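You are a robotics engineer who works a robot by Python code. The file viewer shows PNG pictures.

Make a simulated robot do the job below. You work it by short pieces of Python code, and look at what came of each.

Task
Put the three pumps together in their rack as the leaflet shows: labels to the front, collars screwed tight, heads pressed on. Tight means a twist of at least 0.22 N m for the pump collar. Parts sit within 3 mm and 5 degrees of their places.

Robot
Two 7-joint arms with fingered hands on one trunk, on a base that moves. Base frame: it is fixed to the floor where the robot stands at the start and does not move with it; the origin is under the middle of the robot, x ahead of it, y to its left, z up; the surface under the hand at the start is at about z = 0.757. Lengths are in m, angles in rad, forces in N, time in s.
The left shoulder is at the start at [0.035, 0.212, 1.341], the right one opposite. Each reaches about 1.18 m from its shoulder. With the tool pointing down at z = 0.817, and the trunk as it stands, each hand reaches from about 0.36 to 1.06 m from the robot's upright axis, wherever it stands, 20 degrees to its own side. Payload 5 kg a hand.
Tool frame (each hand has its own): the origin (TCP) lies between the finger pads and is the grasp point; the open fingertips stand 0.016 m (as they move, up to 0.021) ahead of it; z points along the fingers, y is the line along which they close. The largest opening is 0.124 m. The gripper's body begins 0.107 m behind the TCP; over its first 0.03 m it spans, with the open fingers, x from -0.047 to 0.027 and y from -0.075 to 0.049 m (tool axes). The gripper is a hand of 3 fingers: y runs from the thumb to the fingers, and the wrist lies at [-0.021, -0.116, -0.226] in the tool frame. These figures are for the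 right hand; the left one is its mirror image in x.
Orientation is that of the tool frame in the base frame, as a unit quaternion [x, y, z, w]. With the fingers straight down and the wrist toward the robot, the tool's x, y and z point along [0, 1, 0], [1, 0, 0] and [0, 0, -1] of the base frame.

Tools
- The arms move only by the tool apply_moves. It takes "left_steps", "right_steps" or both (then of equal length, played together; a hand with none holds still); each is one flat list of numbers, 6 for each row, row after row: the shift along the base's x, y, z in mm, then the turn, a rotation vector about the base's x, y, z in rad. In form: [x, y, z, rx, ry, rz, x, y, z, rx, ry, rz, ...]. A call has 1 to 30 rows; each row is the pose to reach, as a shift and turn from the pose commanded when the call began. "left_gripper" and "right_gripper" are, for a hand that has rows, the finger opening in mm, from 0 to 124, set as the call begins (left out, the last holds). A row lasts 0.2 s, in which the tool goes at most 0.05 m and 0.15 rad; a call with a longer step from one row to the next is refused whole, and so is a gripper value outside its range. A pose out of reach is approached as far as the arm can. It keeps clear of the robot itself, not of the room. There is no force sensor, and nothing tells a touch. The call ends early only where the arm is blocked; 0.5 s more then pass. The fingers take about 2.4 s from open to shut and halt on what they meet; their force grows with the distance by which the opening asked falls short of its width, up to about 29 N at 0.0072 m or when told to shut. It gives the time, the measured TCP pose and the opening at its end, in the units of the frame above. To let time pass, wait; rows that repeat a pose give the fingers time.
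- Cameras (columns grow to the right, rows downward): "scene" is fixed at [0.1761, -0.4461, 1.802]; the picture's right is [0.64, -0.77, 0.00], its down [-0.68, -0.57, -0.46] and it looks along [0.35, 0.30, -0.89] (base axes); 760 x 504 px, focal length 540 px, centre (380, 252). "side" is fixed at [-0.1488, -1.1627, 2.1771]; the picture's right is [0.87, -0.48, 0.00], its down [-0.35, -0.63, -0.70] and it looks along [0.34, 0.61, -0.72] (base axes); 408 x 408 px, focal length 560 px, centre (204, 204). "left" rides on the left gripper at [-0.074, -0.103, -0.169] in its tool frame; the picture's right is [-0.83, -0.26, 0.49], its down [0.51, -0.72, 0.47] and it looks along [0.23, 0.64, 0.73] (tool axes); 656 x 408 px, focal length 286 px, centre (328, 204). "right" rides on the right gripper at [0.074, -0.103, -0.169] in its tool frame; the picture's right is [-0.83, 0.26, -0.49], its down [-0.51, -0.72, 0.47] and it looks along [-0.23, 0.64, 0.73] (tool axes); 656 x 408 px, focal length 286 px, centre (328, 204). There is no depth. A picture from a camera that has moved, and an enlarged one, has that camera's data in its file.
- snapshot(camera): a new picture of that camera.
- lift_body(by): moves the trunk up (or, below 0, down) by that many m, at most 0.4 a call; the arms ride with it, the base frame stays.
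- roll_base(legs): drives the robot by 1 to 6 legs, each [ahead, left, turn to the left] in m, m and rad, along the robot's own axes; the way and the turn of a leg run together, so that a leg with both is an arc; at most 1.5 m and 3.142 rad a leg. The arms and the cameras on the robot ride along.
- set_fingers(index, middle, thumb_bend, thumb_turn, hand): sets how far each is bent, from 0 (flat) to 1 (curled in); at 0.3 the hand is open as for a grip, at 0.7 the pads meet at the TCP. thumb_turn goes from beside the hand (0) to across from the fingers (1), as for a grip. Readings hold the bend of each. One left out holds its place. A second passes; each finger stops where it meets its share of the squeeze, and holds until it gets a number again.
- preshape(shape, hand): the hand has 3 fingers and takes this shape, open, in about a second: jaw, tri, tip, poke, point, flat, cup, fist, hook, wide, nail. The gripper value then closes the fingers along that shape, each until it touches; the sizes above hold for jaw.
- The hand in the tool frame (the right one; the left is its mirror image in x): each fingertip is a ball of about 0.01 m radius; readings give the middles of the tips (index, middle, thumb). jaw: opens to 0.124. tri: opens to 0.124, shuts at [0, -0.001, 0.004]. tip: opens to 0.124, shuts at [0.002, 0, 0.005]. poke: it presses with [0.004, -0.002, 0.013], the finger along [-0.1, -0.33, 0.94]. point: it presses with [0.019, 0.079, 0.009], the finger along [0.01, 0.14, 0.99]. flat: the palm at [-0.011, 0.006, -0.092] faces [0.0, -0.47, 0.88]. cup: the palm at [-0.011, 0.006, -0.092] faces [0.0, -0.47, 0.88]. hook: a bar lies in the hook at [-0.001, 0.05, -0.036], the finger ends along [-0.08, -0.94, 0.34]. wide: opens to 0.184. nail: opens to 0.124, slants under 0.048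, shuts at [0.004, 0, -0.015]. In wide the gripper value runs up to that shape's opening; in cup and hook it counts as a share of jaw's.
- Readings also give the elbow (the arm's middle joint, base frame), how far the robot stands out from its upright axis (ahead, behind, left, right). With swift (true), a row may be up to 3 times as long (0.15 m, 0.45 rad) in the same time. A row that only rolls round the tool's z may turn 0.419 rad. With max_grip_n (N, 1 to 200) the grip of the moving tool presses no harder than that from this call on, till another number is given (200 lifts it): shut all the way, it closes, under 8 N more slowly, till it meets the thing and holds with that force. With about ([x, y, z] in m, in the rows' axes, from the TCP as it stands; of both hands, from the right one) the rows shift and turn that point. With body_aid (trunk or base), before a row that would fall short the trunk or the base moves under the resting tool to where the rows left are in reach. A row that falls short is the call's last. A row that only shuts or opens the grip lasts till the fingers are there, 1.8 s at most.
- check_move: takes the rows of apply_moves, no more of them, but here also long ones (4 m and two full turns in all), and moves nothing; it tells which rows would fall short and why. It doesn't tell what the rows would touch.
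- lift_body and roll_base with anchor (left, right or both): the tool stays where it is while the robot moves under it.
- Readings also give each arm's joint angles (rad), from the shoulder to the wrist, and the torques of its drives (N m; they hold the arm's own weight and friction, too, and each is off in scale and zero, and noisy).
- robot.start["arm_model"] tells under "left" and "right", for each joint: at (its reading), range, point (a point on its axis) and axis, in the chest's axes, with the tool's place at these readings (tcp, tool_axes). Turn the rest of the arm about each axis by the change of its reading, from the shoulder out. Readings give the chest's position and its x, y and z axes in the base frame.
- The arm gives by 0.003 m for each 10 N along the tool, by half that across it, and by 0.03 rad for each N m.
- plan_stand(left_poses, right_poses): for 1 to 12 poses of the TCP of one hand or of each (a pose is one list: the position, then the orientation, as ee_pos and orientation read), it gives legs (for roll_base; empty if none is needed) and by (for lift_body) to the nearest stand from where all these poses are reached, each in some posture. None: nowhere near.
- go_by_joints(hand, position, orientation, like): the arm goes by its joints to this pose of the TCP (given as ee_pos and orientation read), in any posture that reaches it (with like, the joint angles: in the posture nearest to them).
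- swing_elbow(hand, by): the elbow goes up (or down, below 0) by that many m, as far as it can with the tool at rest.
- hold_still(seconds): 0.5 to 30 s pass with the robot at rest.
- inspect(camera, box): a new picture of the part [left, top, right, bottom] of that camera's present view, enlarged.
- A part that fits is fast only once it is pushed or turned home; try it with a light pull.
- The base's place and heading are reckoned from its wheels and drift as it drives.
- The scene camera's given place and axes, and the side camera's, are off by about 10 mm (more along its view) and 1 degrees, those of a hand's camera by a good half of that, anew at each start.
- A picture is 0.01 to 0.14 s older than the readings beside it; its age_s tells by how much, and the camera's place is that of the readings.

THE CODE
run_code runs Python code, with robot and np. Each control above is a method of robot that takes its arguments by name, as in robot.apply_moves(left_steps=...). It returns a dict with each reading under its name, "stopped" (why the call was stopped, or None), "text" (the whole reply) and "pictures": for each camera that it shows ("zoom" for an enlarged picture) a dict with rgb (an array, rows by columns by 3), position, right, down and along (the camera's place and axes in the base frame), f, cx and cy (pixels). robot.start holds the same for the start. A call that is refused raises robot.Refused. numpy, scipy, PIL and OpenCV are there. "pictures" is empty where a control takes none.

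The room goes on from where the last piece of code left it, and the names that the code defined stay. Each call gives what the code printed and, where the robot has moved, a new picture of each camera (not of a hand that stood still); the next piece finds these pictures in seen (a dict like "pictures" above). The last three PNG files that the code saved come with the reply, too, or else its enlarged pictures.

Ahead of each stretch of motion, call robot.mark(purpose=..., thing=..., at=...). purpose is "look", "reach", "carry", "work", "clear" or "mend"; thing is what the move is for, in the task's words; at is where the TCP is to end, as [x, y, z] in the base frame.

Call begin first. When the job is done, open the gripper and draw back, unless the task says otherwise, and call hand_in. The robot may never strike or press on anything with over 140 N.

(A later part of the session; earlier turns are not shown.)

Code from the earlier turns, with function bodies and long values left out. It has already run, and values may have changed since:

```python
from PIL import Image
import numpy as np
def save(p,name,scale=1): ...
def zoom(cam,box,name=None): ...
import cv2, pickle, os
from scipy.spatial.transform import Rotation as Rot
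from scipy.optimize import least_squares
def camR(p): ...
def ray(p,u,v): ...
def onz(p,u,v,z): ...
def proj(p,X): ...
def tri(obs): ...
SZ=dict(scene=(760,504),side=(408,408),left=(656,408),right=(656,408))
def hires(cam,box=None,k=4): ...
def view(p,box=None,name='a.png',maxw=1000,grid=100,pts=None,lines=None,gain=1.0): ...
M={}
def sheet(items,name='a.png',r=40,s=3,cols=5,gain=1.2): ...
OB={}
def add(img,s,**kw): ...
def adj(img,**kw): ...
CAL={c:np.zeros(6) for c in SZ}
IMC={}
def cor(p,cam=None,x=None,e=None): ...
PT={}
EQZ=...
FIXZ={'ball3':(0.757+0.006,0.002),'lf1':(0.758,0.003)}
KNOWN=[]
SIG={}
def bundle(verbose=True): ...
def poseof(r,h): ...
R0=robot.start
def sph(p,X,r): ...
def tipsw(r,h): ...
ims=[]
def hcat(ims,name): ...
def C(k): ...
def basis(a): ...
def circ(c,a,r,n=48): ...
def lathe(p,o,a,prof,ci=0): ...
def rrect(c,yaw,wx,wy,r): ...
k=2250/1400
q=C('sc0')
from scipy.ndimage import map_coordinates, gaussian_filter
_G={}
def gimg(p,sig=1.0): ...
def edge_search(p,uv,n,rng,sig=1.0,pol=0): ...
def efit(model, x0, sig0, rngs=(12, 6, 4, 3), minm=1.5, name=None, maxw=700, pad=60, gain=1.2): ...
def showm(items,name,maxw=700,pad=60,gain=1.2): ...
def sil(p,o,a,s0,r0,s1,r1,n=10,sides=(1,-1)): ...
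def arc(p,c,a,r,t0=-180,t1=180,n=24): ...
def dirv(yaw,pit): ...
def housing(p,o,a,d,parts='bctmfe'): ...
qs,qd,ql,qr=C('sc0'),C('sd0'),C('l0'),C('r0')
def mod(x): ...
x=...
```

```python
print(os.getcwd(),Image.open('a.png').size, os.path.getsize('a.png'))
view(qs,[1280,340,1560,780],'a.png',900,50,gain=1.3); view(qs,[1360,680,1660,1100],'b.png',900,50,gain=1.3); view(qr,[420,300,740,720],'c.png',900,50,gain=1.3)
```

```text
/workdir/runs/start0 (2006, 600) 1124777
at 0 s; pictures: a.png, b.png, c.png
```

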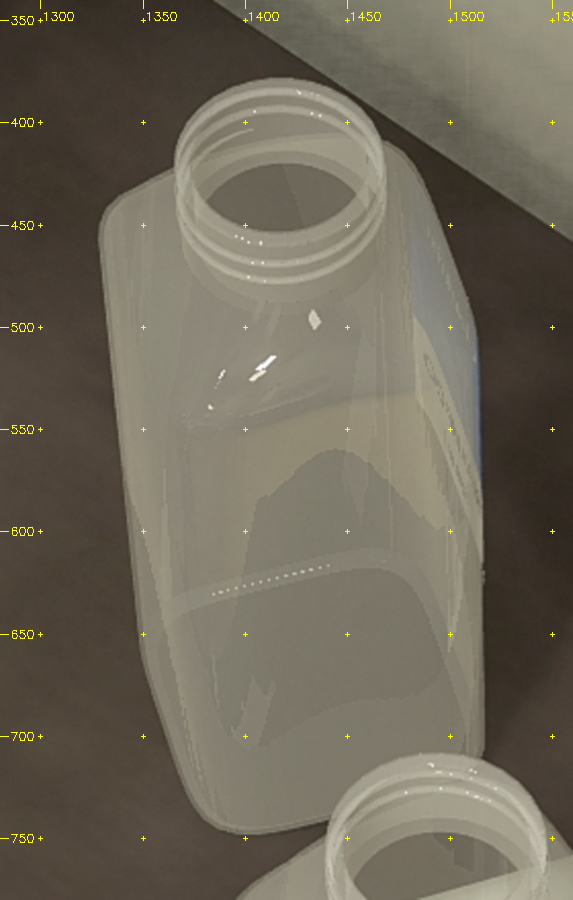

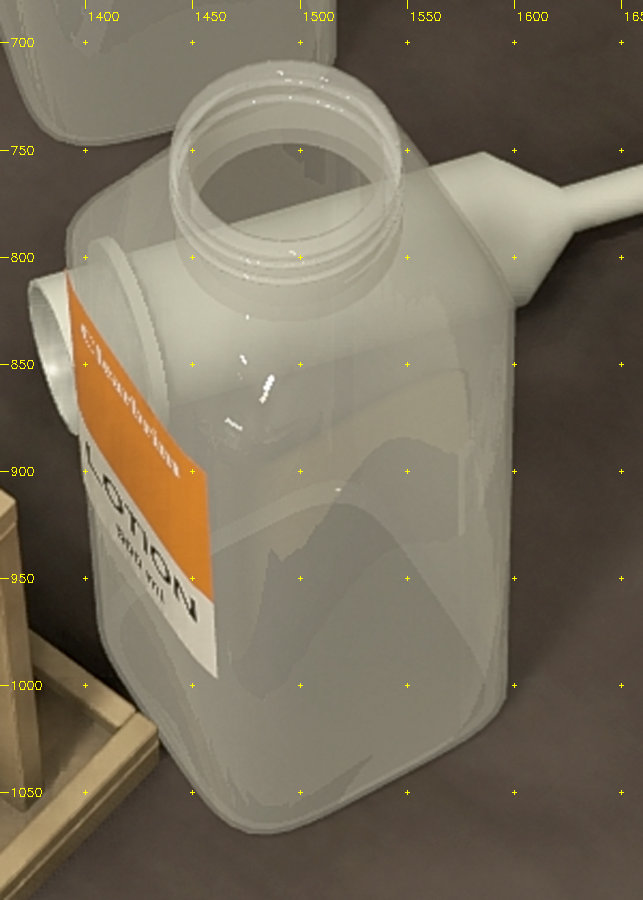

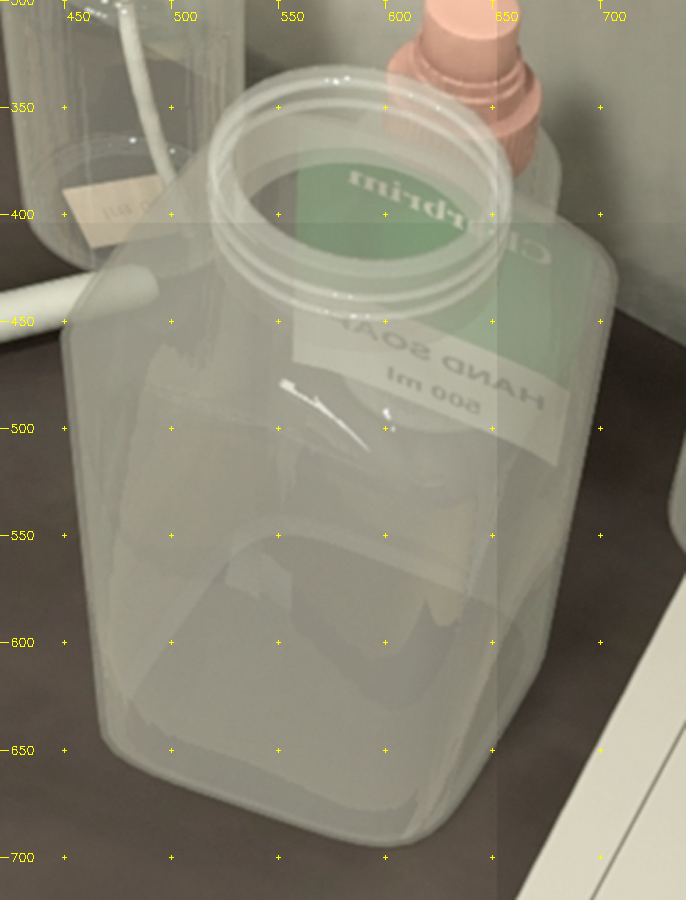

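```python
def hcat(ims,name):
    H=max(i.shape[0] for i in ims); A=np.hstack([np.pad(i,((0,H-i.shape[0]),(0,0),(0,0))) for i in ims])
    if A.shape[1]>1800: s=1800/A.shape[1]; A=cv2.resize(A,None,fx=s,fy=s,interpolation=cv2.INTER_AREA)
    Image.fromarray(A).save(name)
def bottle(p,T,Rm,d,yaw0,parts='vbn',zlo=0.01,zhi=0.11):
    # T bottom centre, Rm rotation; yaw0 = reference rotation for choosing visible faces
    w,r,H,rn=d; it=[]; T=np.array(T)
    cl=Rm.T@(p['position']-T); cl0=yaw0.T@(p['position']-T)
    nrm=[np.array([np.cos(a),np.sin(a),0]) for a in np.arange(4)*np.pi/2]
    vis=[cl0@n>w/2+0.0 for n in nrm]
    for i,n in enumerate(nrm):
        n2=nrm[(i+1)%4]
        if 'b' in parts and vis[i]: it.append((p,T+(n*w/2+np.linspace(-1,1,10)[:,None]*(w/2-r)*n2)@Rm.T))
        if 'v' in parts and vis[i]!=vis[(i+1)%4]:
            c=(n+n2)*(w/2-r); e=cl-c; e[2]=0; e/=np.linalg.norm(e); s=np.array([-e[1],e[0],0]); s*=np.sign(s@c)
            it.append((p,T+(c+r*s+np.linspace(zlo,zhi,12)[:,None]*np.array([0,0,1]))@Rm.T))
    if 'n' in parts: it+=arc(p,T+Rm@[0,0,H],Rm[:,2],rn,110,250,14)
    return it
Rz=lambda a:Rot.from_euler('z',a).as_matrix()
B0=np.array([[.6913,.0502,-.58],[.6046,-.0584,-.37],[.70,-.145,-.20]])
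print(onz(qr,587,377,.9182))
B0[2,:2]=onz(qr,587,377,.9182)[:2]
def mod(x):
    d=x[9:13];z=x[13]; it=[]
    for i,cams in enumerate([[(qs,'vbn'),(ql,'vbn'),(qd,'n')],[(qs,'vbn'),(qd,'n'),(qr,'b')],[(qs,'vb'),(qr,'vbn')]]):
        for q,pp in cams: it+=bottle(q,[x[3*i],x[3*i+1],z],Rz(x[3*i+2]),d,Rz(B0[i,2]),pp)
    return it
x=efit(mod,[*B0.ravel(),.056,.009,.161,.0175,.757],[.004,.004,.2]*3+[.002,.003,.002,.001,.002],rngs=(16,10,6,4,3),name='a.png',maxw=600,pad=30)
print(x[:9].reshape(3,3),x[9:]); BS=x[:9].reshape(3,3); BD=x[9:13]; ZT=x[13]
# rack
def seg(p,a,b,n=10,m=0.1): return [(p,np.array(a)+np.linspace(m,1-m,n)[:,None]*(np.array(b)-np.array(a)))]
rk=lambda x,i:np.array([x[0],x[1],x[3]])+Rz(x[2])@[0,(1-i)*x[4],0]
x=[.3742,-.2405,0,.8085,.080]
L=[]
for i in range(3):
    for w in(.0655,.0595): L.append(proj(qs,rrect(rk(x,i),0,w,w,0.0001)))
view(qs,[1060,1400,1900,2150],'b.png',1400,lines=L)
```

```text
[ 0.7055 -0.1403  0.9182]
 fit: n=301/304 med=0.39px inl=0.95
[[ 0.6915  0.0502 -0.59  ]
 [ 0.6048 -0.0581 -0.3208]
 [ 0.7058 -0.1403  0.1492]] [0.058  0.0132 0.1541 0.0177 0.7627]
at 0 s; pictures: a.png, b.png
```

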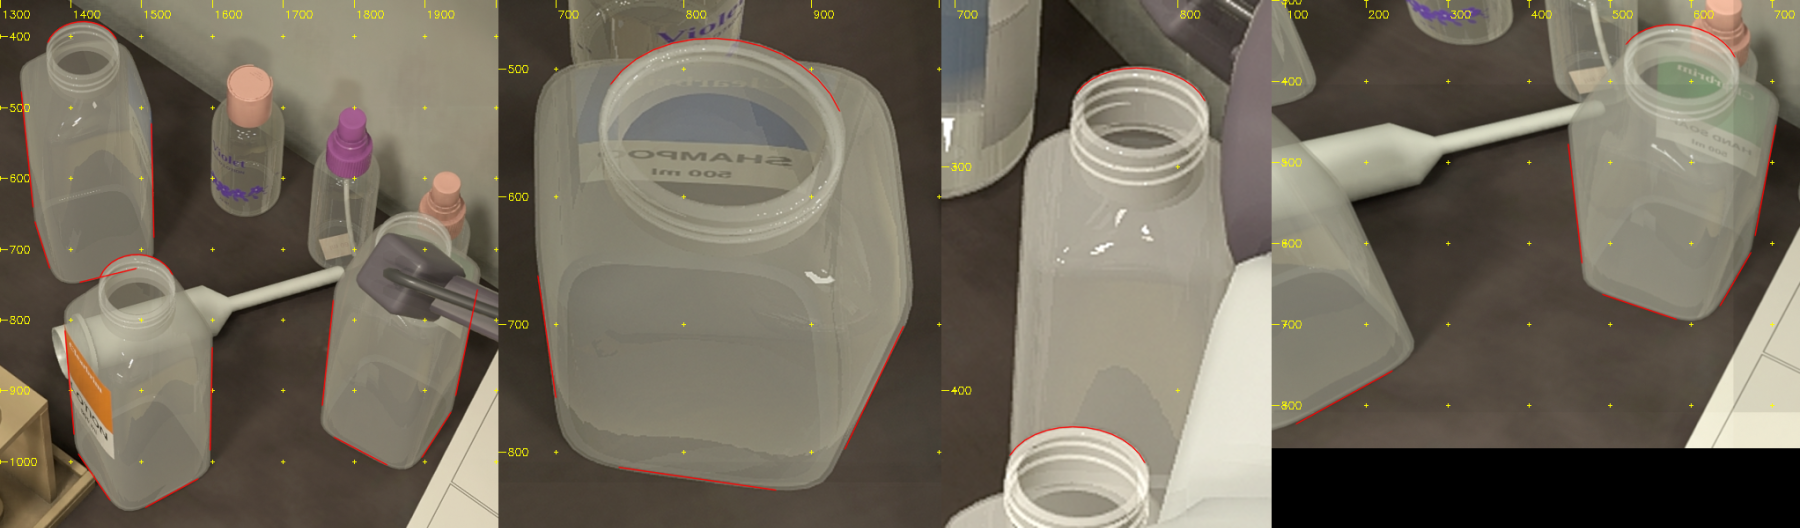

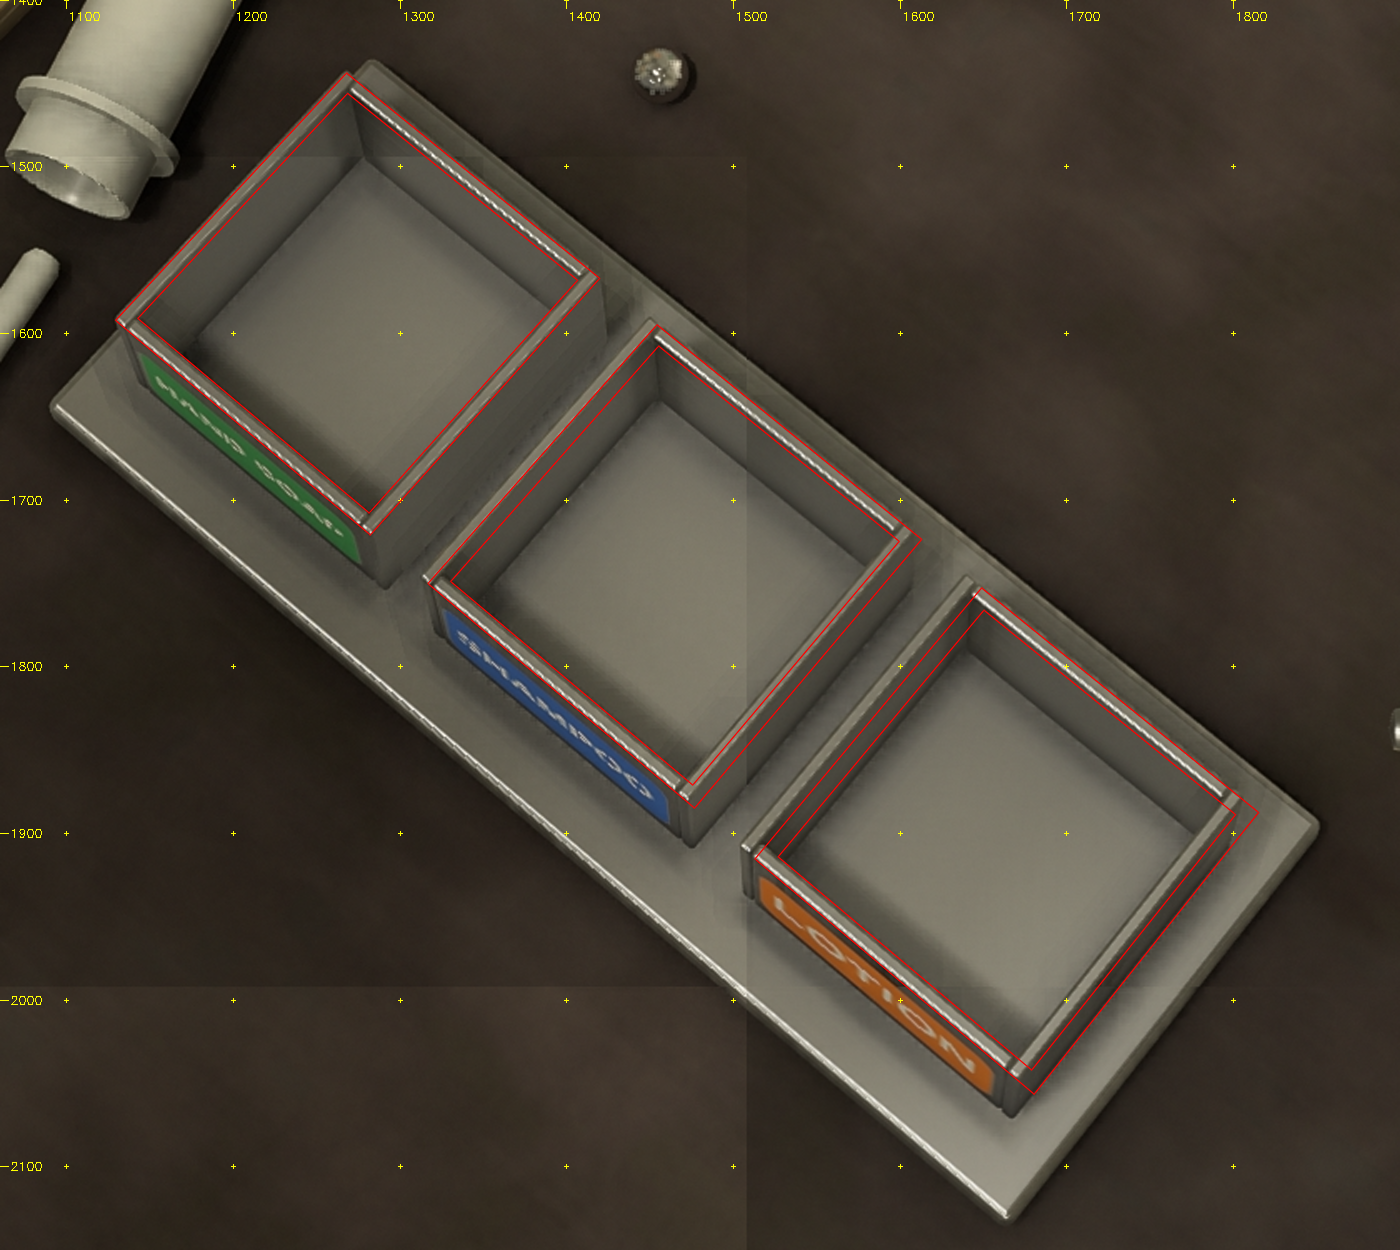

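```python
AM=robot.start['arm_model']
def rodr(a,t):
    K=np.array([[0,-a[2],a[1]],[a[2],0,-a[0]],[-a[1],a[0],0]]); return np.eye(3)+np.sin(t)*K+(1-np.cos(t))*K@K
ARM={}
for h in AM:
    m=AM[h]; ax=np.array(m['axis']); ax/=np.linalg.norm(ax,axis=1,keepdims=True)
    U,_,Vt=np.linalg.svd(np.array(m['tool_axes']).T)
    ARM[h]=dict(at=np.array(m['at']),rg=np.array(m['range']),pt=np.array(m['point']),ax=ax,tcp=np.array(m['tcp']),R=U@Vt)
def fk(h,q,ch):
    m=ARM[h]; R=ch[1].copy(); t=np.array(ch[0],float); P=[];A=[]
    for i in range(7):
        P.append(R@m['pt'][i]+t);A.append(R@m['ax'][i])
        Ri=rodr(m['ax'][i],q[i]-m['at'][i]); t=t+R@(m['pt'][i]-Ri@m['pt'][i]); R=R@Ri
    return R@m['tcp']+t,R@m['R'],np.array(P),np.array(A)
def chest(r): return np.array(r['chest position']),np.array(r['chest axes']).T
def ik(h,P,R,q0,ch,it=60,marg=0.05):
    q=np.array(q0,float); lo,hi=ARM[h]['rg'].T; lo=lo+marg;hi=hi-marg
    for _ in range(it):
        p,r,JP,JA=fk(h,q,ch); e=np.r_[P-p,0.3*Rot.from_matrix(R@r.T).as_rotvec()]
        if np.linalg.norm(e)<3e-4: return q,True
        J=np.vstack([np.cross(JA,p-JP).T,0.3*JA.T]); 
        dq=J.T@np.linalg.solve(J@J.T+1e-4*np.eye(6),e)
        bl=((q<=lo+1e-6)&(dq<0))|((q>=hi-1e-6)&(dq>0))
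        if bl.any(): J=J*~bl; dq=J.T@np.linalg.solve(J@J.T+1e-4*np.eye(6),e)
        q=np.clip(q+dq*min(1,0.3/np.abs(dq).max()),lo,hi)
    return q,False
RD=np.array([[0,1,0],[1,0,0],[0,0,-1.]]).T
def ori(yaw,tilt=0,roll=0):
    # degrees; yaw 0 = wrist toward robot (-x); tilt>0: fingers lean away from the wrist side; roll: about closing line
    return Rz(np.radians(yaw))@RD@Rot.from_euler('x',np.radians(-tilt)).as_matrix()@Rot.from_euler('y',np.radians(roll)).as_matrix()
print(ori(0,30)[:,2],ori(0,0,30)[:,2])
ch0=chest(R0)
for h in AM: print(fk(h,R0[h+'_joint angles'],ch0)[0],R0[h+'_ee_pos'],fk(h,R0[h+'_joint angles'],ch0)[2][3],R0[h+'_elbow'])
def yawrange(h,P,ch,tilt=0):
    out=[]
    y0=-45 if h=='left' else 45
    q0,ok=ik(h,np.array(P),ori(y0,tilt),R0[h+'_joint angles'],ch,200)
    if not ok: return None
    for sg in(-1,1):
        q=q0;y=y0
        while abs(y-y0)<250:
            q2,ok=ik(h,np.array(P),ori(y+5*sg,tilt),q,ch)
            if not ok or np.abs(q2-q).max()>0.6: break
            q=q2;y+=5*sg
        out.append(y)
    return out
TP=dict(green=(.706,-.14,.912),blue=(.69,.05,.912),rg=(.374,-.16,.94),ro=(.374,-.316,.94),head=(.309,.238,.80),h2=(.22,-.12,.775))
for h in AM:
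  for bx,by in [(0,0),(-.15,0),(-.25,0),(-.15,-.15),(-.25,-.15),(-.15,-.3)]:
    ch=(ch0[0]+[bx,by,0],ch0[1]); print(h,bx,by,{n:yawrange(h,P,ch) for n,P in TP.items()})
for uv in [(783,158),(1000,308),(1090,360)]: print(onz(qs,uv[0]*2250/1400,uv[1]*2250/1400,.757))
for uv in [(15,765),(670,1375),(300,1035),(600,245)]: print(onz(qs,uv[0]*2250/1400,uv[1]*2250/1400,.757))
```

```text
[ 0.5    0.    -0.866] [ 0.     0.5   -0.866]
[0.701  0.2073 1.0483] [0.7018, 0.2061, 1.0472] [0.2978 0.4506 1.0201] [0.2962, 0.4509, 1.0182]
[ 0.6042 -0.3404  1.0733] [0.6044, -0.3403, 1.0728] [ 0.1781 -0.5813  1.0717] [0.1759, -0.5799, 1.0711]
left 0 0 {'green': [-220, 55], 'blue': [-225, 75], 'rg': [-290, 35], 'ro': [-235, 5], 'head': [-290, -25], 'h2': [-295, 80]}
left -0.15 0 {'green': [-100, 70], 'blue': [-125, 100], 'rg': [-260, 35], 'ro': [-210, 15], 'head': [-260, 110], 'h2': [-295, 70]}
left -0.25 0 {'green': [-50, 30], 'blue': [-75, 75], 'rg': [-240, 40], 'ro': [-170, 25], 'head': [-235, 110], 'h2': [-270, 70]}
left -0.15 -0.15 {'green': [-115, 110], 'blue': [-130, 150], 'rg': [-260, 50], 'ro': [-260, 30], 'head': [-230, 135], 'h2': [-295, 90]}
left -0.25 -0.15 {'green': [-65, 60], 'blue': [-70, 90], 'rg': [-240, 55], 'ro': [-240, 40], 'head': [-210, 140], 'h2': [-275, 85]}
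left -0.15 -0.3 {'green': [-120, 130], 'blue': [-110, 150], 'rg': [-250, 70], 'ro': [-260, 50], 'head': [-195, 205], 'h2': [-290, 105]}
right 0 0 {'green': [-85, 220], 'blue': [-60, 225], 'rg': None, 'ro': [45, 255], 'head': [-50, 290], 'h2': None}
right -0.15 0 {'green': [-130, 120], 'blue': [-105, 120], 'rg': [-75, 250], 'ro': [-100, 230], 'head': [-45, 265], 'h2': [-100, 295]}
right -0.25 0 {'green': [-80, 65], 'blue': [-55, 70], 'rg': [-80, 230], 'ro': [-105, 215], 'head': [-50, 240], 'h2': [-95, 275]}
right -0.15 -0.15 {'green': [-105, 115], 'blue': [-60, 100], 'rg': [-55, 260], 'ro': [-75, 250], 'head': [-30, 165], 'h2': [-80, 295]}
right -0.25 -0.15 {'green': [-55, 65], 'blue': [-15, 45], 'rg': [-60, 240], 'ro': [-80, 230], 'head': [-25, 140], 'h2': [-80, 270]}
right -0.15 -0.3 {'green': [-65, 95], 'blue': [5, 65], 'rg': [-35, 260], 'ro': [-55, 260], 'head': None, 'h2': [-60, 285]}
[0.808  0.2474 0.757 ]
[0.805  0.0566 0.757 ]
[ 0.8101 -0.0132  0.757 ]
[0.198  0.2796 0.757 ]
[ 0.1959 -0.2347  0.757 ]
[0.1953 0.0362 0.757 ]
[0.6767 0.2892 0.757 ]
at 0 s; pictures: none, as the robot has not moved
```

```python
KP=dict(green=((.706,-.14,.912),ori(20)),greenP=((.374,-.16,.92),ori(-168)),blue=((.69,.05,.912),ori(0)),blueP=((.374,-.238,.92),ori(-146)),oP=((.374,-.316,.92),ori(-30)),
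 h2=((.231,-.117,.775),ori(-79,0,30)),h3=((.651,-.012,.775),ori(-119,0,30)),h1=((.39,-.082,.775),ori(-80,0,45)),insO=((.374,-.316,1.08),ori(10,0,-60)),insG=((.374,-.16,.96),ori(20,0,-60)),
 head=((.309,.238,.79),ori(-90)),headP=((.374,-.316,1.0),ori(-90)),p1=((.677,.209,.82),ori(-45)),sp3=((.385,.018,.81),ori(0,0,-25)),c0=((.374,-.316,.94),ori(20)),c1=((.374,-.316,.94),ori(-170)))
for bx,by in [(-.15,-.15),(-.13,-.2),(-.17,-.1)]:
    ch=(ch0[0]+[bx,by,0],ch0[1]); print(bx,by)
    for n,(P,R) in KP.items():
        q,ok=ik('left',np.array(P),R,R0['left_joint angles'],ch,300); JP=fk('left',q,ch)[2]
        print('  ',n,ok,q.round(2),'elbow',JP[3].round(2),'wrist',JP[5].round(2))
# small parts
k=2250/1400
def spring(p,b,r,h): return sil(p,b,[0,0,1],0,r,h,r,10)
for n,a,b in [('s1top',(581,512),(442,440)),('s2top',(518,566),(369,465)),('s1bot',(594,555),(445,499)),('s2bot',(534,605),(372,524)),('ball2',(621,606),(450,542)),('ring',(461,601),(308,499)),('peg',(384,670),(217,533))]:
    print(n,tri([(qs,a[0]*k,a[1]*k),(qd,*b)]))
view(qs,[760,740,1200,1060],'a.png',1100,50); view(qs,[840,1160,1060,1420],'b.png',700,50,gain=1.3); view(qd,[300,400,580,740],'c.png',1000,50,gain=1.2)
```

```text
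-0.15 -0.15
   green True [ 1.05  0.1  -0.67  1.34  0.02 -1.53  0.93] elbow [0.24 0.09 1.02] wrist [ 0.59 -0.16  1.14]
   greenP True [ 1.14  0.36 -1.04  1.66  1.59 -1.96 -1.68] elbow [0.25 0.2  1.06] wrist [ 0.49 -0.16  1.15]
   blue True [ 0.94  0.42 -0.51  1.51  0.39 -1.34  0.45] elbow [0.18 0.24 1.01] wrist [0.57 0.07 1.14]
   blueP True [ 1.08  0.28 -0.98  1.65  1.5  -1.78 -1.34] elbow [0.24 0.16 1.04] wrist [ 0.48 -0.19  1.15]
   oP True [ 0.77  0.18 -0.96  2.06  0.21 -1.61  0.57] elbow [0.13 0.12 0.93] wrist [ 0.28 -0.24  1.15]
   h2 True [ 0.32  0.78 -0.98  2.31  0.11 -0.89 -0.3 ] elbow [-0.08  0.38  0.98] wrist [ 0.12 -0.02  0.98]
   h3 True [ 1.04  0.49 -0.82  1.08  1.62 -1.19 -2.1 ] elbow [0.21 0.26 1.05] wrist [0.62 0.14 0.98]
   h1 True [ 0.51  0.78 -0.99  2.09  0.06 -0.67 -0.34] elbow [-0.01  0.38  1.  ] wrist [0.23 0.01 0.95]
   insO True [ 0.36  0.01 -0.55  2.34  0.15 -1.26  1.19] elbow [-0.04  0.05  0.87] wrist [ 0.22 -0.13  1.17]
   insG True [ 0.05  0.17 -0.27  2.33  0.28 -0.93  1.07] elbow [-0.19  0.13  0.87] wrist [ 0.19 -0.01  1.05]
   head True [ 0.23  1.05 -0.26  1.81  1.63 -1.26 -1.38] elbow [-0.09  0.47  1.09] wrist [0.33 0.35 1.02]
   headP True [ 1.01  0.24 -0.88  1.93  1.08 -1.52 -0.33] elbow [0.22 0.15 1.01] wrist [ 0.4  -0.2   1.23]
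   p1 True [ 0.96  0.6  -0.48  1.11  1.19 -1.13 -0.79] elbow [0.17 0.32 1.05] wrist [0.61 0.31 1.05]
   sp3 True [ 0.15  0.58 -0.23  2.11  0.57 -1.04  0.62] elbow [-0.13  0.32  0.94] wrist [0.27 0.13 1.01]
   c0 True [ 0.51 -0.23 -0.8   1.96 -0.62 -1.94  0.84] elbow [ 0.02 -0.07  0.9 ] wrist [ 0.26 -0.34  1.17]
   c1 True [ 1.21  0.07 -1.1   1.45  1.55 -1.94 -1.62] elbow [0.28 0.06 1.07] wrist [ 0.49 -0.32  1.17]
-0.13 -0.2
   green True [ 0.99  0.19 -0.64  1.45  0.04 -1.55  0.9 ] elbow [0.24 0.08 1.01] wrist [ 0.59 -0.16  1.14]
   greenP True [ 1.11  0.47 -1.03  1.76  1.62 -1.96 -1.69] elbow [0.24 0.2  1.06] wrist [ 0.49 -0.16  1.15]
   blue True [ 0.88  0.49 -0.46  1.57  0.44 -1.33  0.41] elbow [0.18 0.22 1.01] wrist [0.57 0.07 1.14]
   blueP True [ 1.03  0.37 -0.94  1.76  1.52 -1.8  -1.34] elbow [0.24 0.16 1.03] wrist [ 0.48 -0.19  1.15]
   oP True [ 0.71  0.27 -0.91  2.17  0.23 -1.62  0.55] elbow [0.13 0.11 0.93] wrist [ 0.28 -0.24  1.15]
   h2 True [ 0.2   0.89 -0.89  2.36  0.14 -0.8  -0.32] elbow [-0.09  0.37  1.02] wrist [ 0.12 -0.02  0.98]
   h3 True [ 0.99  0.56 -0.77  1.13  1.64 -1.22 -2.12] elbow [0.2  0.25 1.05] wrist [0.62 0.14 0.98]
   h1 True [ 0.42  0.88 -0.92  2.13  0.09 -0.6  -0.36] elbow [-0.03  0.36  1.02] wrist [0.23 0.01 0.95]
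   insO True [ 0.3   0.06 -0.46  2.43  0.24 -1.27  1.14] elbow [-0.05  0.03  0.86] wrist [ 0.22 -0.13  1.17]
   insG True [-0.03  0.22 -0.16  2.38  0.42 -0.91  1.01] elbow [-0.2   0.11  0.88] wrist [ 0.19 -0.01  1.05]
   head True [ 0.12  1.09 -0.15  1.78  1.69 -1.27 -1.48] elbow [-0.09  0.43  1.11] wrist [0.33 0.35 1.02]
   headP True [ 0.96  0.33 -0.83  2.03  1.11 -1.54 -0.34] elbow [0.22 0.14 1.  ] wrist [ 0.4  -0.2   1.23]
   p1 True [ 0.93  0.66 -0.44  1.11  1.24 -1.15 -0.85] elbow [0.17 0.29 1.06] wrist [0.61 0.31 1.05]
   sp3 True [ 0.06  0.64 -0.13  2.13  0.67 -0.99  0.56] elbow [-0.14  0.3   0.96] wrist [0.27 0.13 1.01]
   c0 True [ 0.43 -0.19 -0.75  2.09 -0.64 -1.93  0.76] elbow [ 0.01 -0.1   0.89] wrist [ 0.26 -0.34  1.17]
   c1 True [ 1.17  0.17 -1.08  1.59  1.56 -1.96 -1.59] elbow [0.29 0.06 1.06] wrist [ 0.49 -0.32  1.17]
-0.17 -0.1
   green True [ 1.11  0.01 -0.7   1.2  -0.01 -1.49  0.96] elbow [0.24 0.09 1.04] wrist [ 0.59 -0.16  1.14]
   greenP True [ 1.17  0.25 -1.05  1.54  1.56 -1.96 -1.69] elbow [0.24 0.2  1.06] wrist [ 0.49 -0.16  1.15]
   blue True [ 0.99  0.34 -0.56  1.44  0.34 -1.33  0.48] elbow [0.19 0.26 1.02] wrist [0.57 0.07 1.14]
   blueP True [ 1.13  0.18 -1.01  1.53  1.48 -1.76 -1.36] elbow [0.24 0.17 1.05] wrist [ 0.48 -0.19  1.15]
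   oP True [ 0.83  0.09 -0.99  1.94  0.2  -1.59  0.6 ] elbow [0.14 0.13 0.95] wrist [ 0.28 -0.24  1.15]
   h2 True [ 0.42  0.67 -1.06  2.26  0.1  -0.97 -0.27] elbow [-0.06  0.39  0.96] wrist [ 0.12 -0.02  0.98]
   h3 True [ 1.09  0.41 -0.86  1.    1.6  -1.16 -2.08] elbow [0.21 0.28 1.05] wrist [0.62 0.14 0.98]
   h1 True [ 0.6   0.69 -1.06  2.04  0.04 -0.74 -0.32] elbow [0.01 0.39 0.98] wrist [0.23 0.01 0.95]
   insO True [ 0.42 -0.05 -0.62  2.24  0.08 -1.23  1.23] elbow [-0.03  0.07  0.88] wrist [ 0.22 -0.13  1.17]
   insG True [ 0.12  0.11 -0.37  2.27  0.17 -0.94  1.13] elbow [-0.17  0.15  0.87] wrist [ 0.19 -0.01  1.05]
   head True [ 0.34  0.99 -0.37  1.83  1.56 -1.26 -1.28] elbow [-0.08  0.51  1.07] wrist [0.33 0.35 1.02]
   headP True [ 1.06  0.15 -0.91  1.81  1.05 -1.5  -0.34] elbow [0.22 0.15 1.02] wrist [ 0.4  -0.2   1.23]
   p1 True [ 1.    0.54 -0.52  1.08  1.14 -1.11 -0.74] elbow [0.17 0.34 1.05] wrist [0.61 0.31 1.05]
   sp3 True [ 0.23  0.51 -0.32  2.08  0.48 -1.08  0.67] elbow [-0.12  0.33  0.92] wrist [0.27 0.13 1.01]
   c0 True [ 0.6  -0.27 -0.85  1.82 -0.56 -1.94  0.94] elbow [ 0.04 -0.04  0.92] wrist [ 0.26 -0.34  1.17]
   c1 True [ 1.26 -0.04 -1.13  1.29  1.53 -1.91 -1.67] elbow [0.27 0.06 1.1 ] wrist [ 0.49 -0.32  1.17]
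s1top (array([0.5026, 0.1183, 0.8182]), [np.float64(0.00015293292607033675), np.float64(0.00015293292607009647)])
s2top (array([0.4543, 0.1192, 0.8198]), [np.float64(6.563676297117233e-05), np.float64(6.563676297143028e-05)])
s1bot (array([0.5039, 0.1204, 0.767 ]), [np.float64(0.0004016195904389713), np.float64(0.000401619590439194)])
s2bot (array([0.457 , 0.1244, 0.7653]), [np.float64(0.00018708571773139578), np.float64(0.0001870857177315442)])
ball2 (array([0.4866, 0.0805, 0.7738]), [np.float64(0.00019465319574024366), np.float64(0.000194653195740359)])
ring (array([0.4292, 0.1537, 0.7747]), [np.float64(9.544561315964135e-05), np.float64(9.544561315972386e-05)])
peg (array([0.3696, 0.1547, 0.7742]), [np.float64(0.00032888329433585287), np.float64(0.00032888329433597804)])
at 0 s; pictures: a.png, b.png, c.png
```

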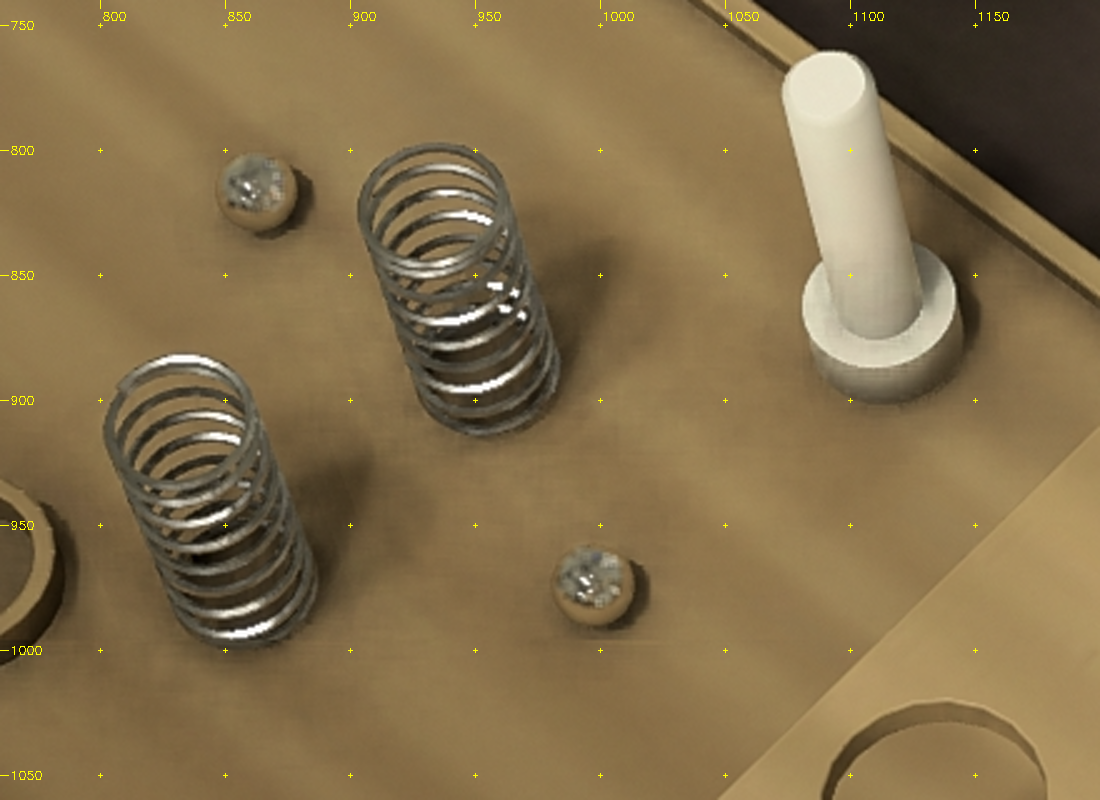

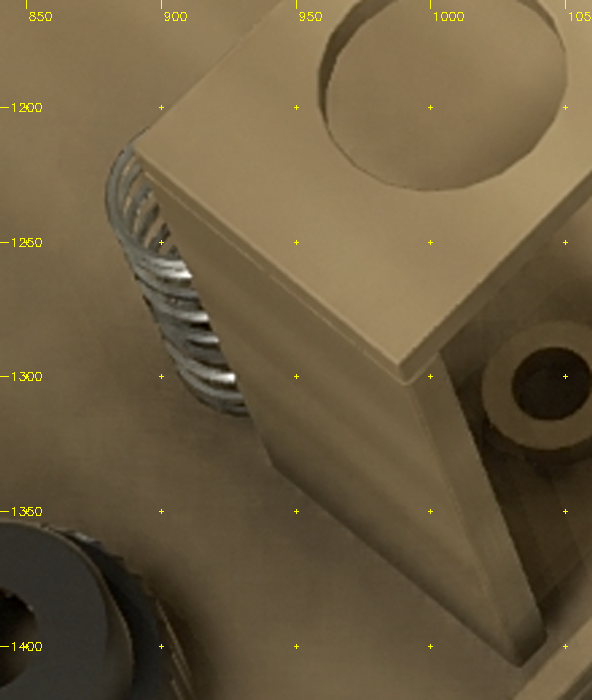

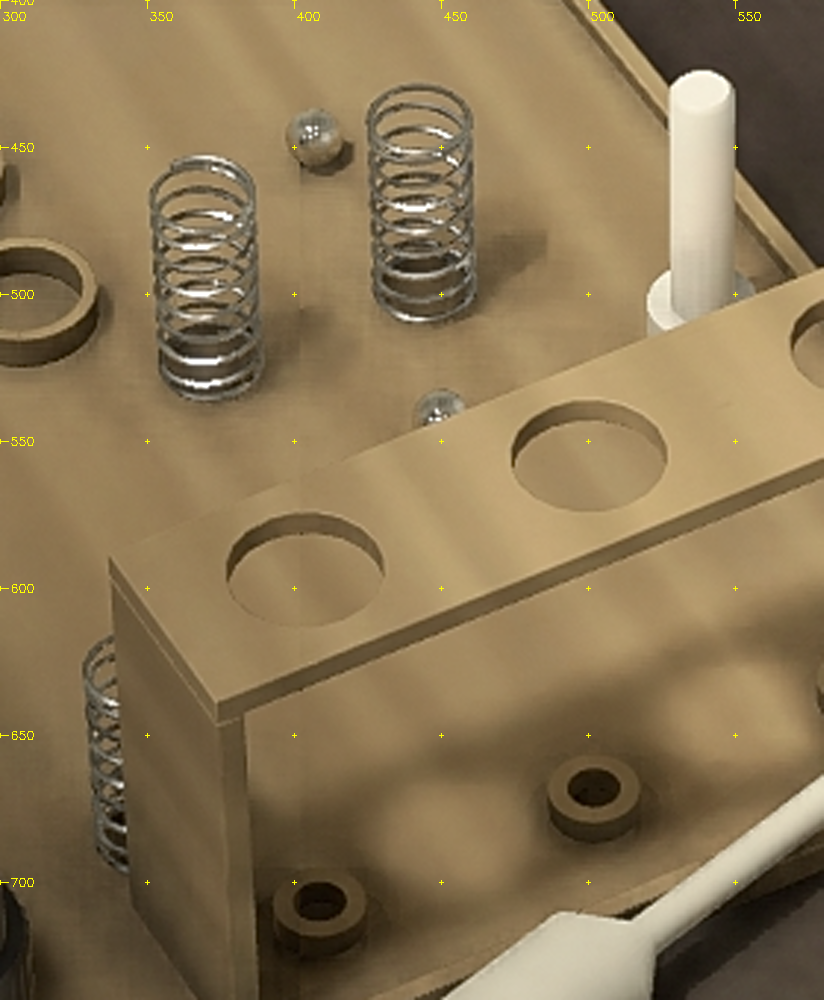

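```python
from scipy.spatial.transform import Slerp
LAST=[R0]; CMD={}
def sync(h=None):
    for hh in ([h] if h else ['left','right']): CMD[hh]=poseof(LAST[0],hh)
def cur(h='left'): return poseof(LAST[0],h)
def plan(h,wps,sm=1.6,start=None):
    # wps: list of (pos,R[,v per row[,w per row]]); None keeps the last
    P,R=start or CMD[h]; ts=[0];Ps=[np.array(P)];Rs=[R]
    for w in wps:
        p=Ps[-1] if w[0] is None else np.array(w[0],float); r=Rs[-1] if w[1] is None else w[1]
        v=w[2] if len(w)>2 else 0.04; om=w[3] if len(w)>3 else 0.135
        ts.append(ts[-1]+max(np.linalg.norm(p-Ps[-1])/v,Rot.from_matrix(r@Rs[-1].T).magnitude()/om,1e-3)); Ps.append(p);Rs.append(r)
    ts=np.array(ts);Ps=np.array(Ps); sl=Slerp(ts,Rot.from_matrix(np.array(Rs))); T=ts[-1]+sm; n=int(np.ceil(T-1e-6)); out=[]
    for i in range(1,n+1):
        tt=np.clip(T*i/n-np.linspace(0,sm,9),0,ts[-1])
        out.append((np.array([np.interp(tt,ts,Ps[:,j]).mean() for j in range(3)]),sl(tt).mean().as_matrix()))
    return out
def rows(h,path,start=None):
    P,R=start or CMD[h]
    return [float(x) for p,r in path for x in np.r_[(p-P)*1000,Rot.from_matrix(r@R.T).as_rotvec()]]
def rep(r,hs=('left',)):
    LAST[0]=r
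    for h in hs:
        P,R=poseof(r,h)
        print(h,'t=%.1f'%r['time_s'],'stopped',r['stopped'],'pos',P,'err mm',((P-CMD[h][0])*1000).round(1),'rot err',Rot.from_matrix(R@CMD[h][1].T).as_rotvec().round(4),'w',r[h+'_gripper_width'],'q',np.round(r[h+'_joint angles'],2))
    if r['stopped']: print(r['text'][:600])
def run(paths,grip=None,**kw):
    n=max(len(p) for p in paths.values()); paths={h:p+[p[-1]]*(n-len(p)) for h,p in paths.items()}
    nc=-(-n//30); sz=-(-n//nc)
    for i in range(0,n,sz):
        a={h+'_steps':rows(h,p[i:i+sz]) for h,p in paths.items()}
        if i==0 and grip: a.update({h+'_gripper':g for h,g in grip.items()})
        r=robot.apply_moves(**a,**kw)
        for h,p in paths.items(): CMD[h]=p[i:i+sz][-1]
        if r['stopped']: break
    rep(r,paths.keys()); return r
def go(wps,g=None,h='left',sm=1.6,**kw): return run({h:plan(h,wps,sm)},None if g is None else {h:g},**kw)
def grip(g,h='left',n=1,**kw): return run({h:[CMD[h]]*n},{h:g},**kw)
def chk(wps,h='left',path=None):
    path=path or plan(h,wps); st=max(1,-(-len(path)//30)); pp=path[::-1][::st][::-1]
    r=robot.check_move(**{h+'_steps':rows(h,pp)}); print(len(path),'rows:',r['text'][:700]); return r
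def mark(p,t,at): robot.mark(purpose=p,thing=t,at=[float(x) for x in at])
mark('reach','orange bottle',[.6048,-.058,.912])
r=robot.roll_base(legs=[[-.16,-.13,0]]); LAST[0]=r; sync(); print(r['text'])
```

```text
time_s: 2.2
left_ee_pos: [0.5415, 0.0753, 1.0485]
left_orientation: [0.708, 0.707, 0.0, 0.0]
left_gripper_width: 0.1235
left_shape: jaw
left_bend: [0.3, 0.3, 0.3, 0.97]
left_fingertips: [[-0.0085, 0.0711, 0.0046], [0.0159, 0.0708, 0.0048], [0.0005, -0.0718, 0.002]]
left_joint angles: [0.873, 0.552, -0.41, 2.009, 0.489, -1.71, 0.565]
left_joint torques: [33.88, 12.46, 10.7, 10.73, -1.02, 1.08, 0.14]
left_elbow: [0.1374, 0.3236, 1.0204]
right_ee_pos: [0.4437, -0.4714, 1.0725]
right_orientation: [0.708, 0.706, 0.001, 0.0]
right_gripper_width: 0.1238
right_shape: jaw
right_bend: [0.3, 0.3, 0.3, 0.97]
right_fingertips: [[0.0085, 0.0714, 0.0042], [-0.0165, 0.0723, 0.0044], [-0.0001, -0.0722, 0.0021]]
right_joint angles: [0.639, 0.894, -0.161, 2.206, 0.773, -1.618, 0.576]
right_joint torques: [23.86, 21.16, 12.37, 6.92, -0.43, 1.18, 0.16]
right_elbow: [0.0142, -0.708, 1.071]
trunk travel left (down, up): [-0.525, 0.038]
robot x, y, heading: [-0.1576, -0.1279, -0.004]
stands out: [0.796, 0.26, 0.541, 0.679]
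chest position: [-0.1446, -0.1289, 1.3467]
chest axes: [[0.9649, -0.002, -0.2628], [0.0023, 1.0, 0.0008], [0.2628, -0.0014, 0.9649]]
at 2 s; pictures: scene, right, left, side
```

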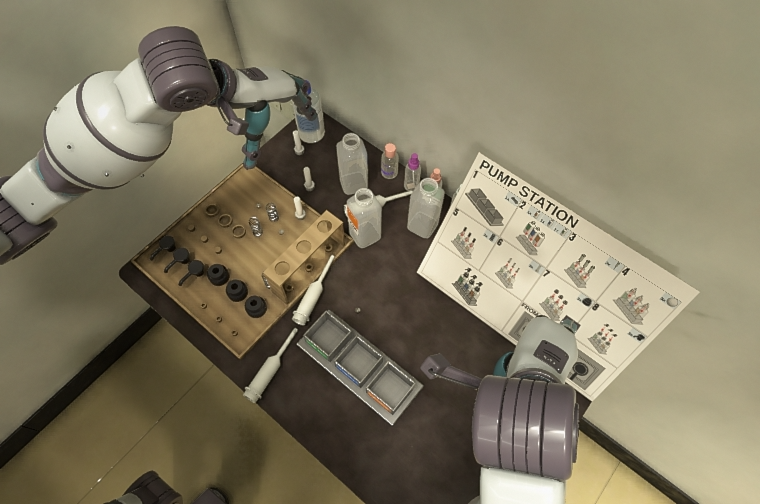

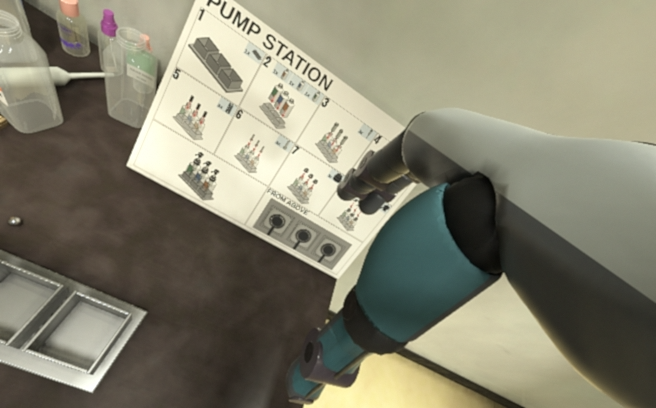

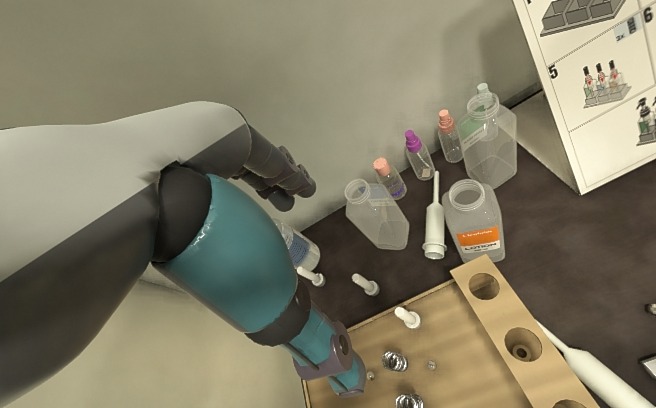

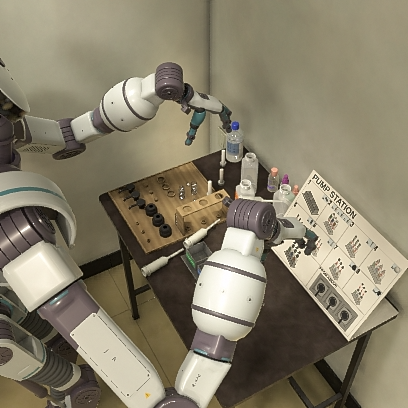

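```python
R1=LAST[0]
M['l1']=hires('left',[296,60,656,408],4); M['r1']=hires('right',[0,0,420,408],4); M['sc1']=hires('scene',[215,40,341,200],6); M['sd1']=hires('side',[150,60,240,150],6)
for k,h in(('l1','left'),('r1','right'),('l0','left'),('r0','right')):
    P,R=poseof(R1 if k[1]=='1' else R0,h); print(k,R.T@(M[k]['position']-P),Rot.from_matrix(R.T@camR(M[k])).as_rotvec())
def predict(k,names=None,r=50,s=2,name='a.png',cols=6):
    q=C(k); out={}
    for n in (names or PT):
        X=PT[n]; uv=proj(q,X)
        if (X-q['position'])@q['along']>0.03 and 5<uv[0]<q['rgb'].shape[1]-5 and 5<uv[1]<q['rgb'].shape[0]-5: out[n]=uv
    sheet([(n,M[k],v) for n,v in out.items()],name,r=r,s=s,cols=cols); return out
PR={}
PR['l1']=predict('l1',name='a.png'); PR['r1']=predict('r1',name='b.png')
view(M['r1'],[950,750,1450,1150],'c.png',1000,0)
```

```text
l1 [-0.0737 -0.1046 -0.1683] [-0.5563 -0.8518 -2.5164]
r1 [ 0.0741 -0.1018 -0.1701] [-0.553   0.8517  2.5163]
l0 [-0.074  -0.1061 -0.1689] [-0.555  -0.8526 -2.517 ]
r0 [ 0.0729 -0.1019 -0.1691] [-0.5507  0.8514  2.5187]
at 2 s; pictures: a.png, b.png, c.png
```

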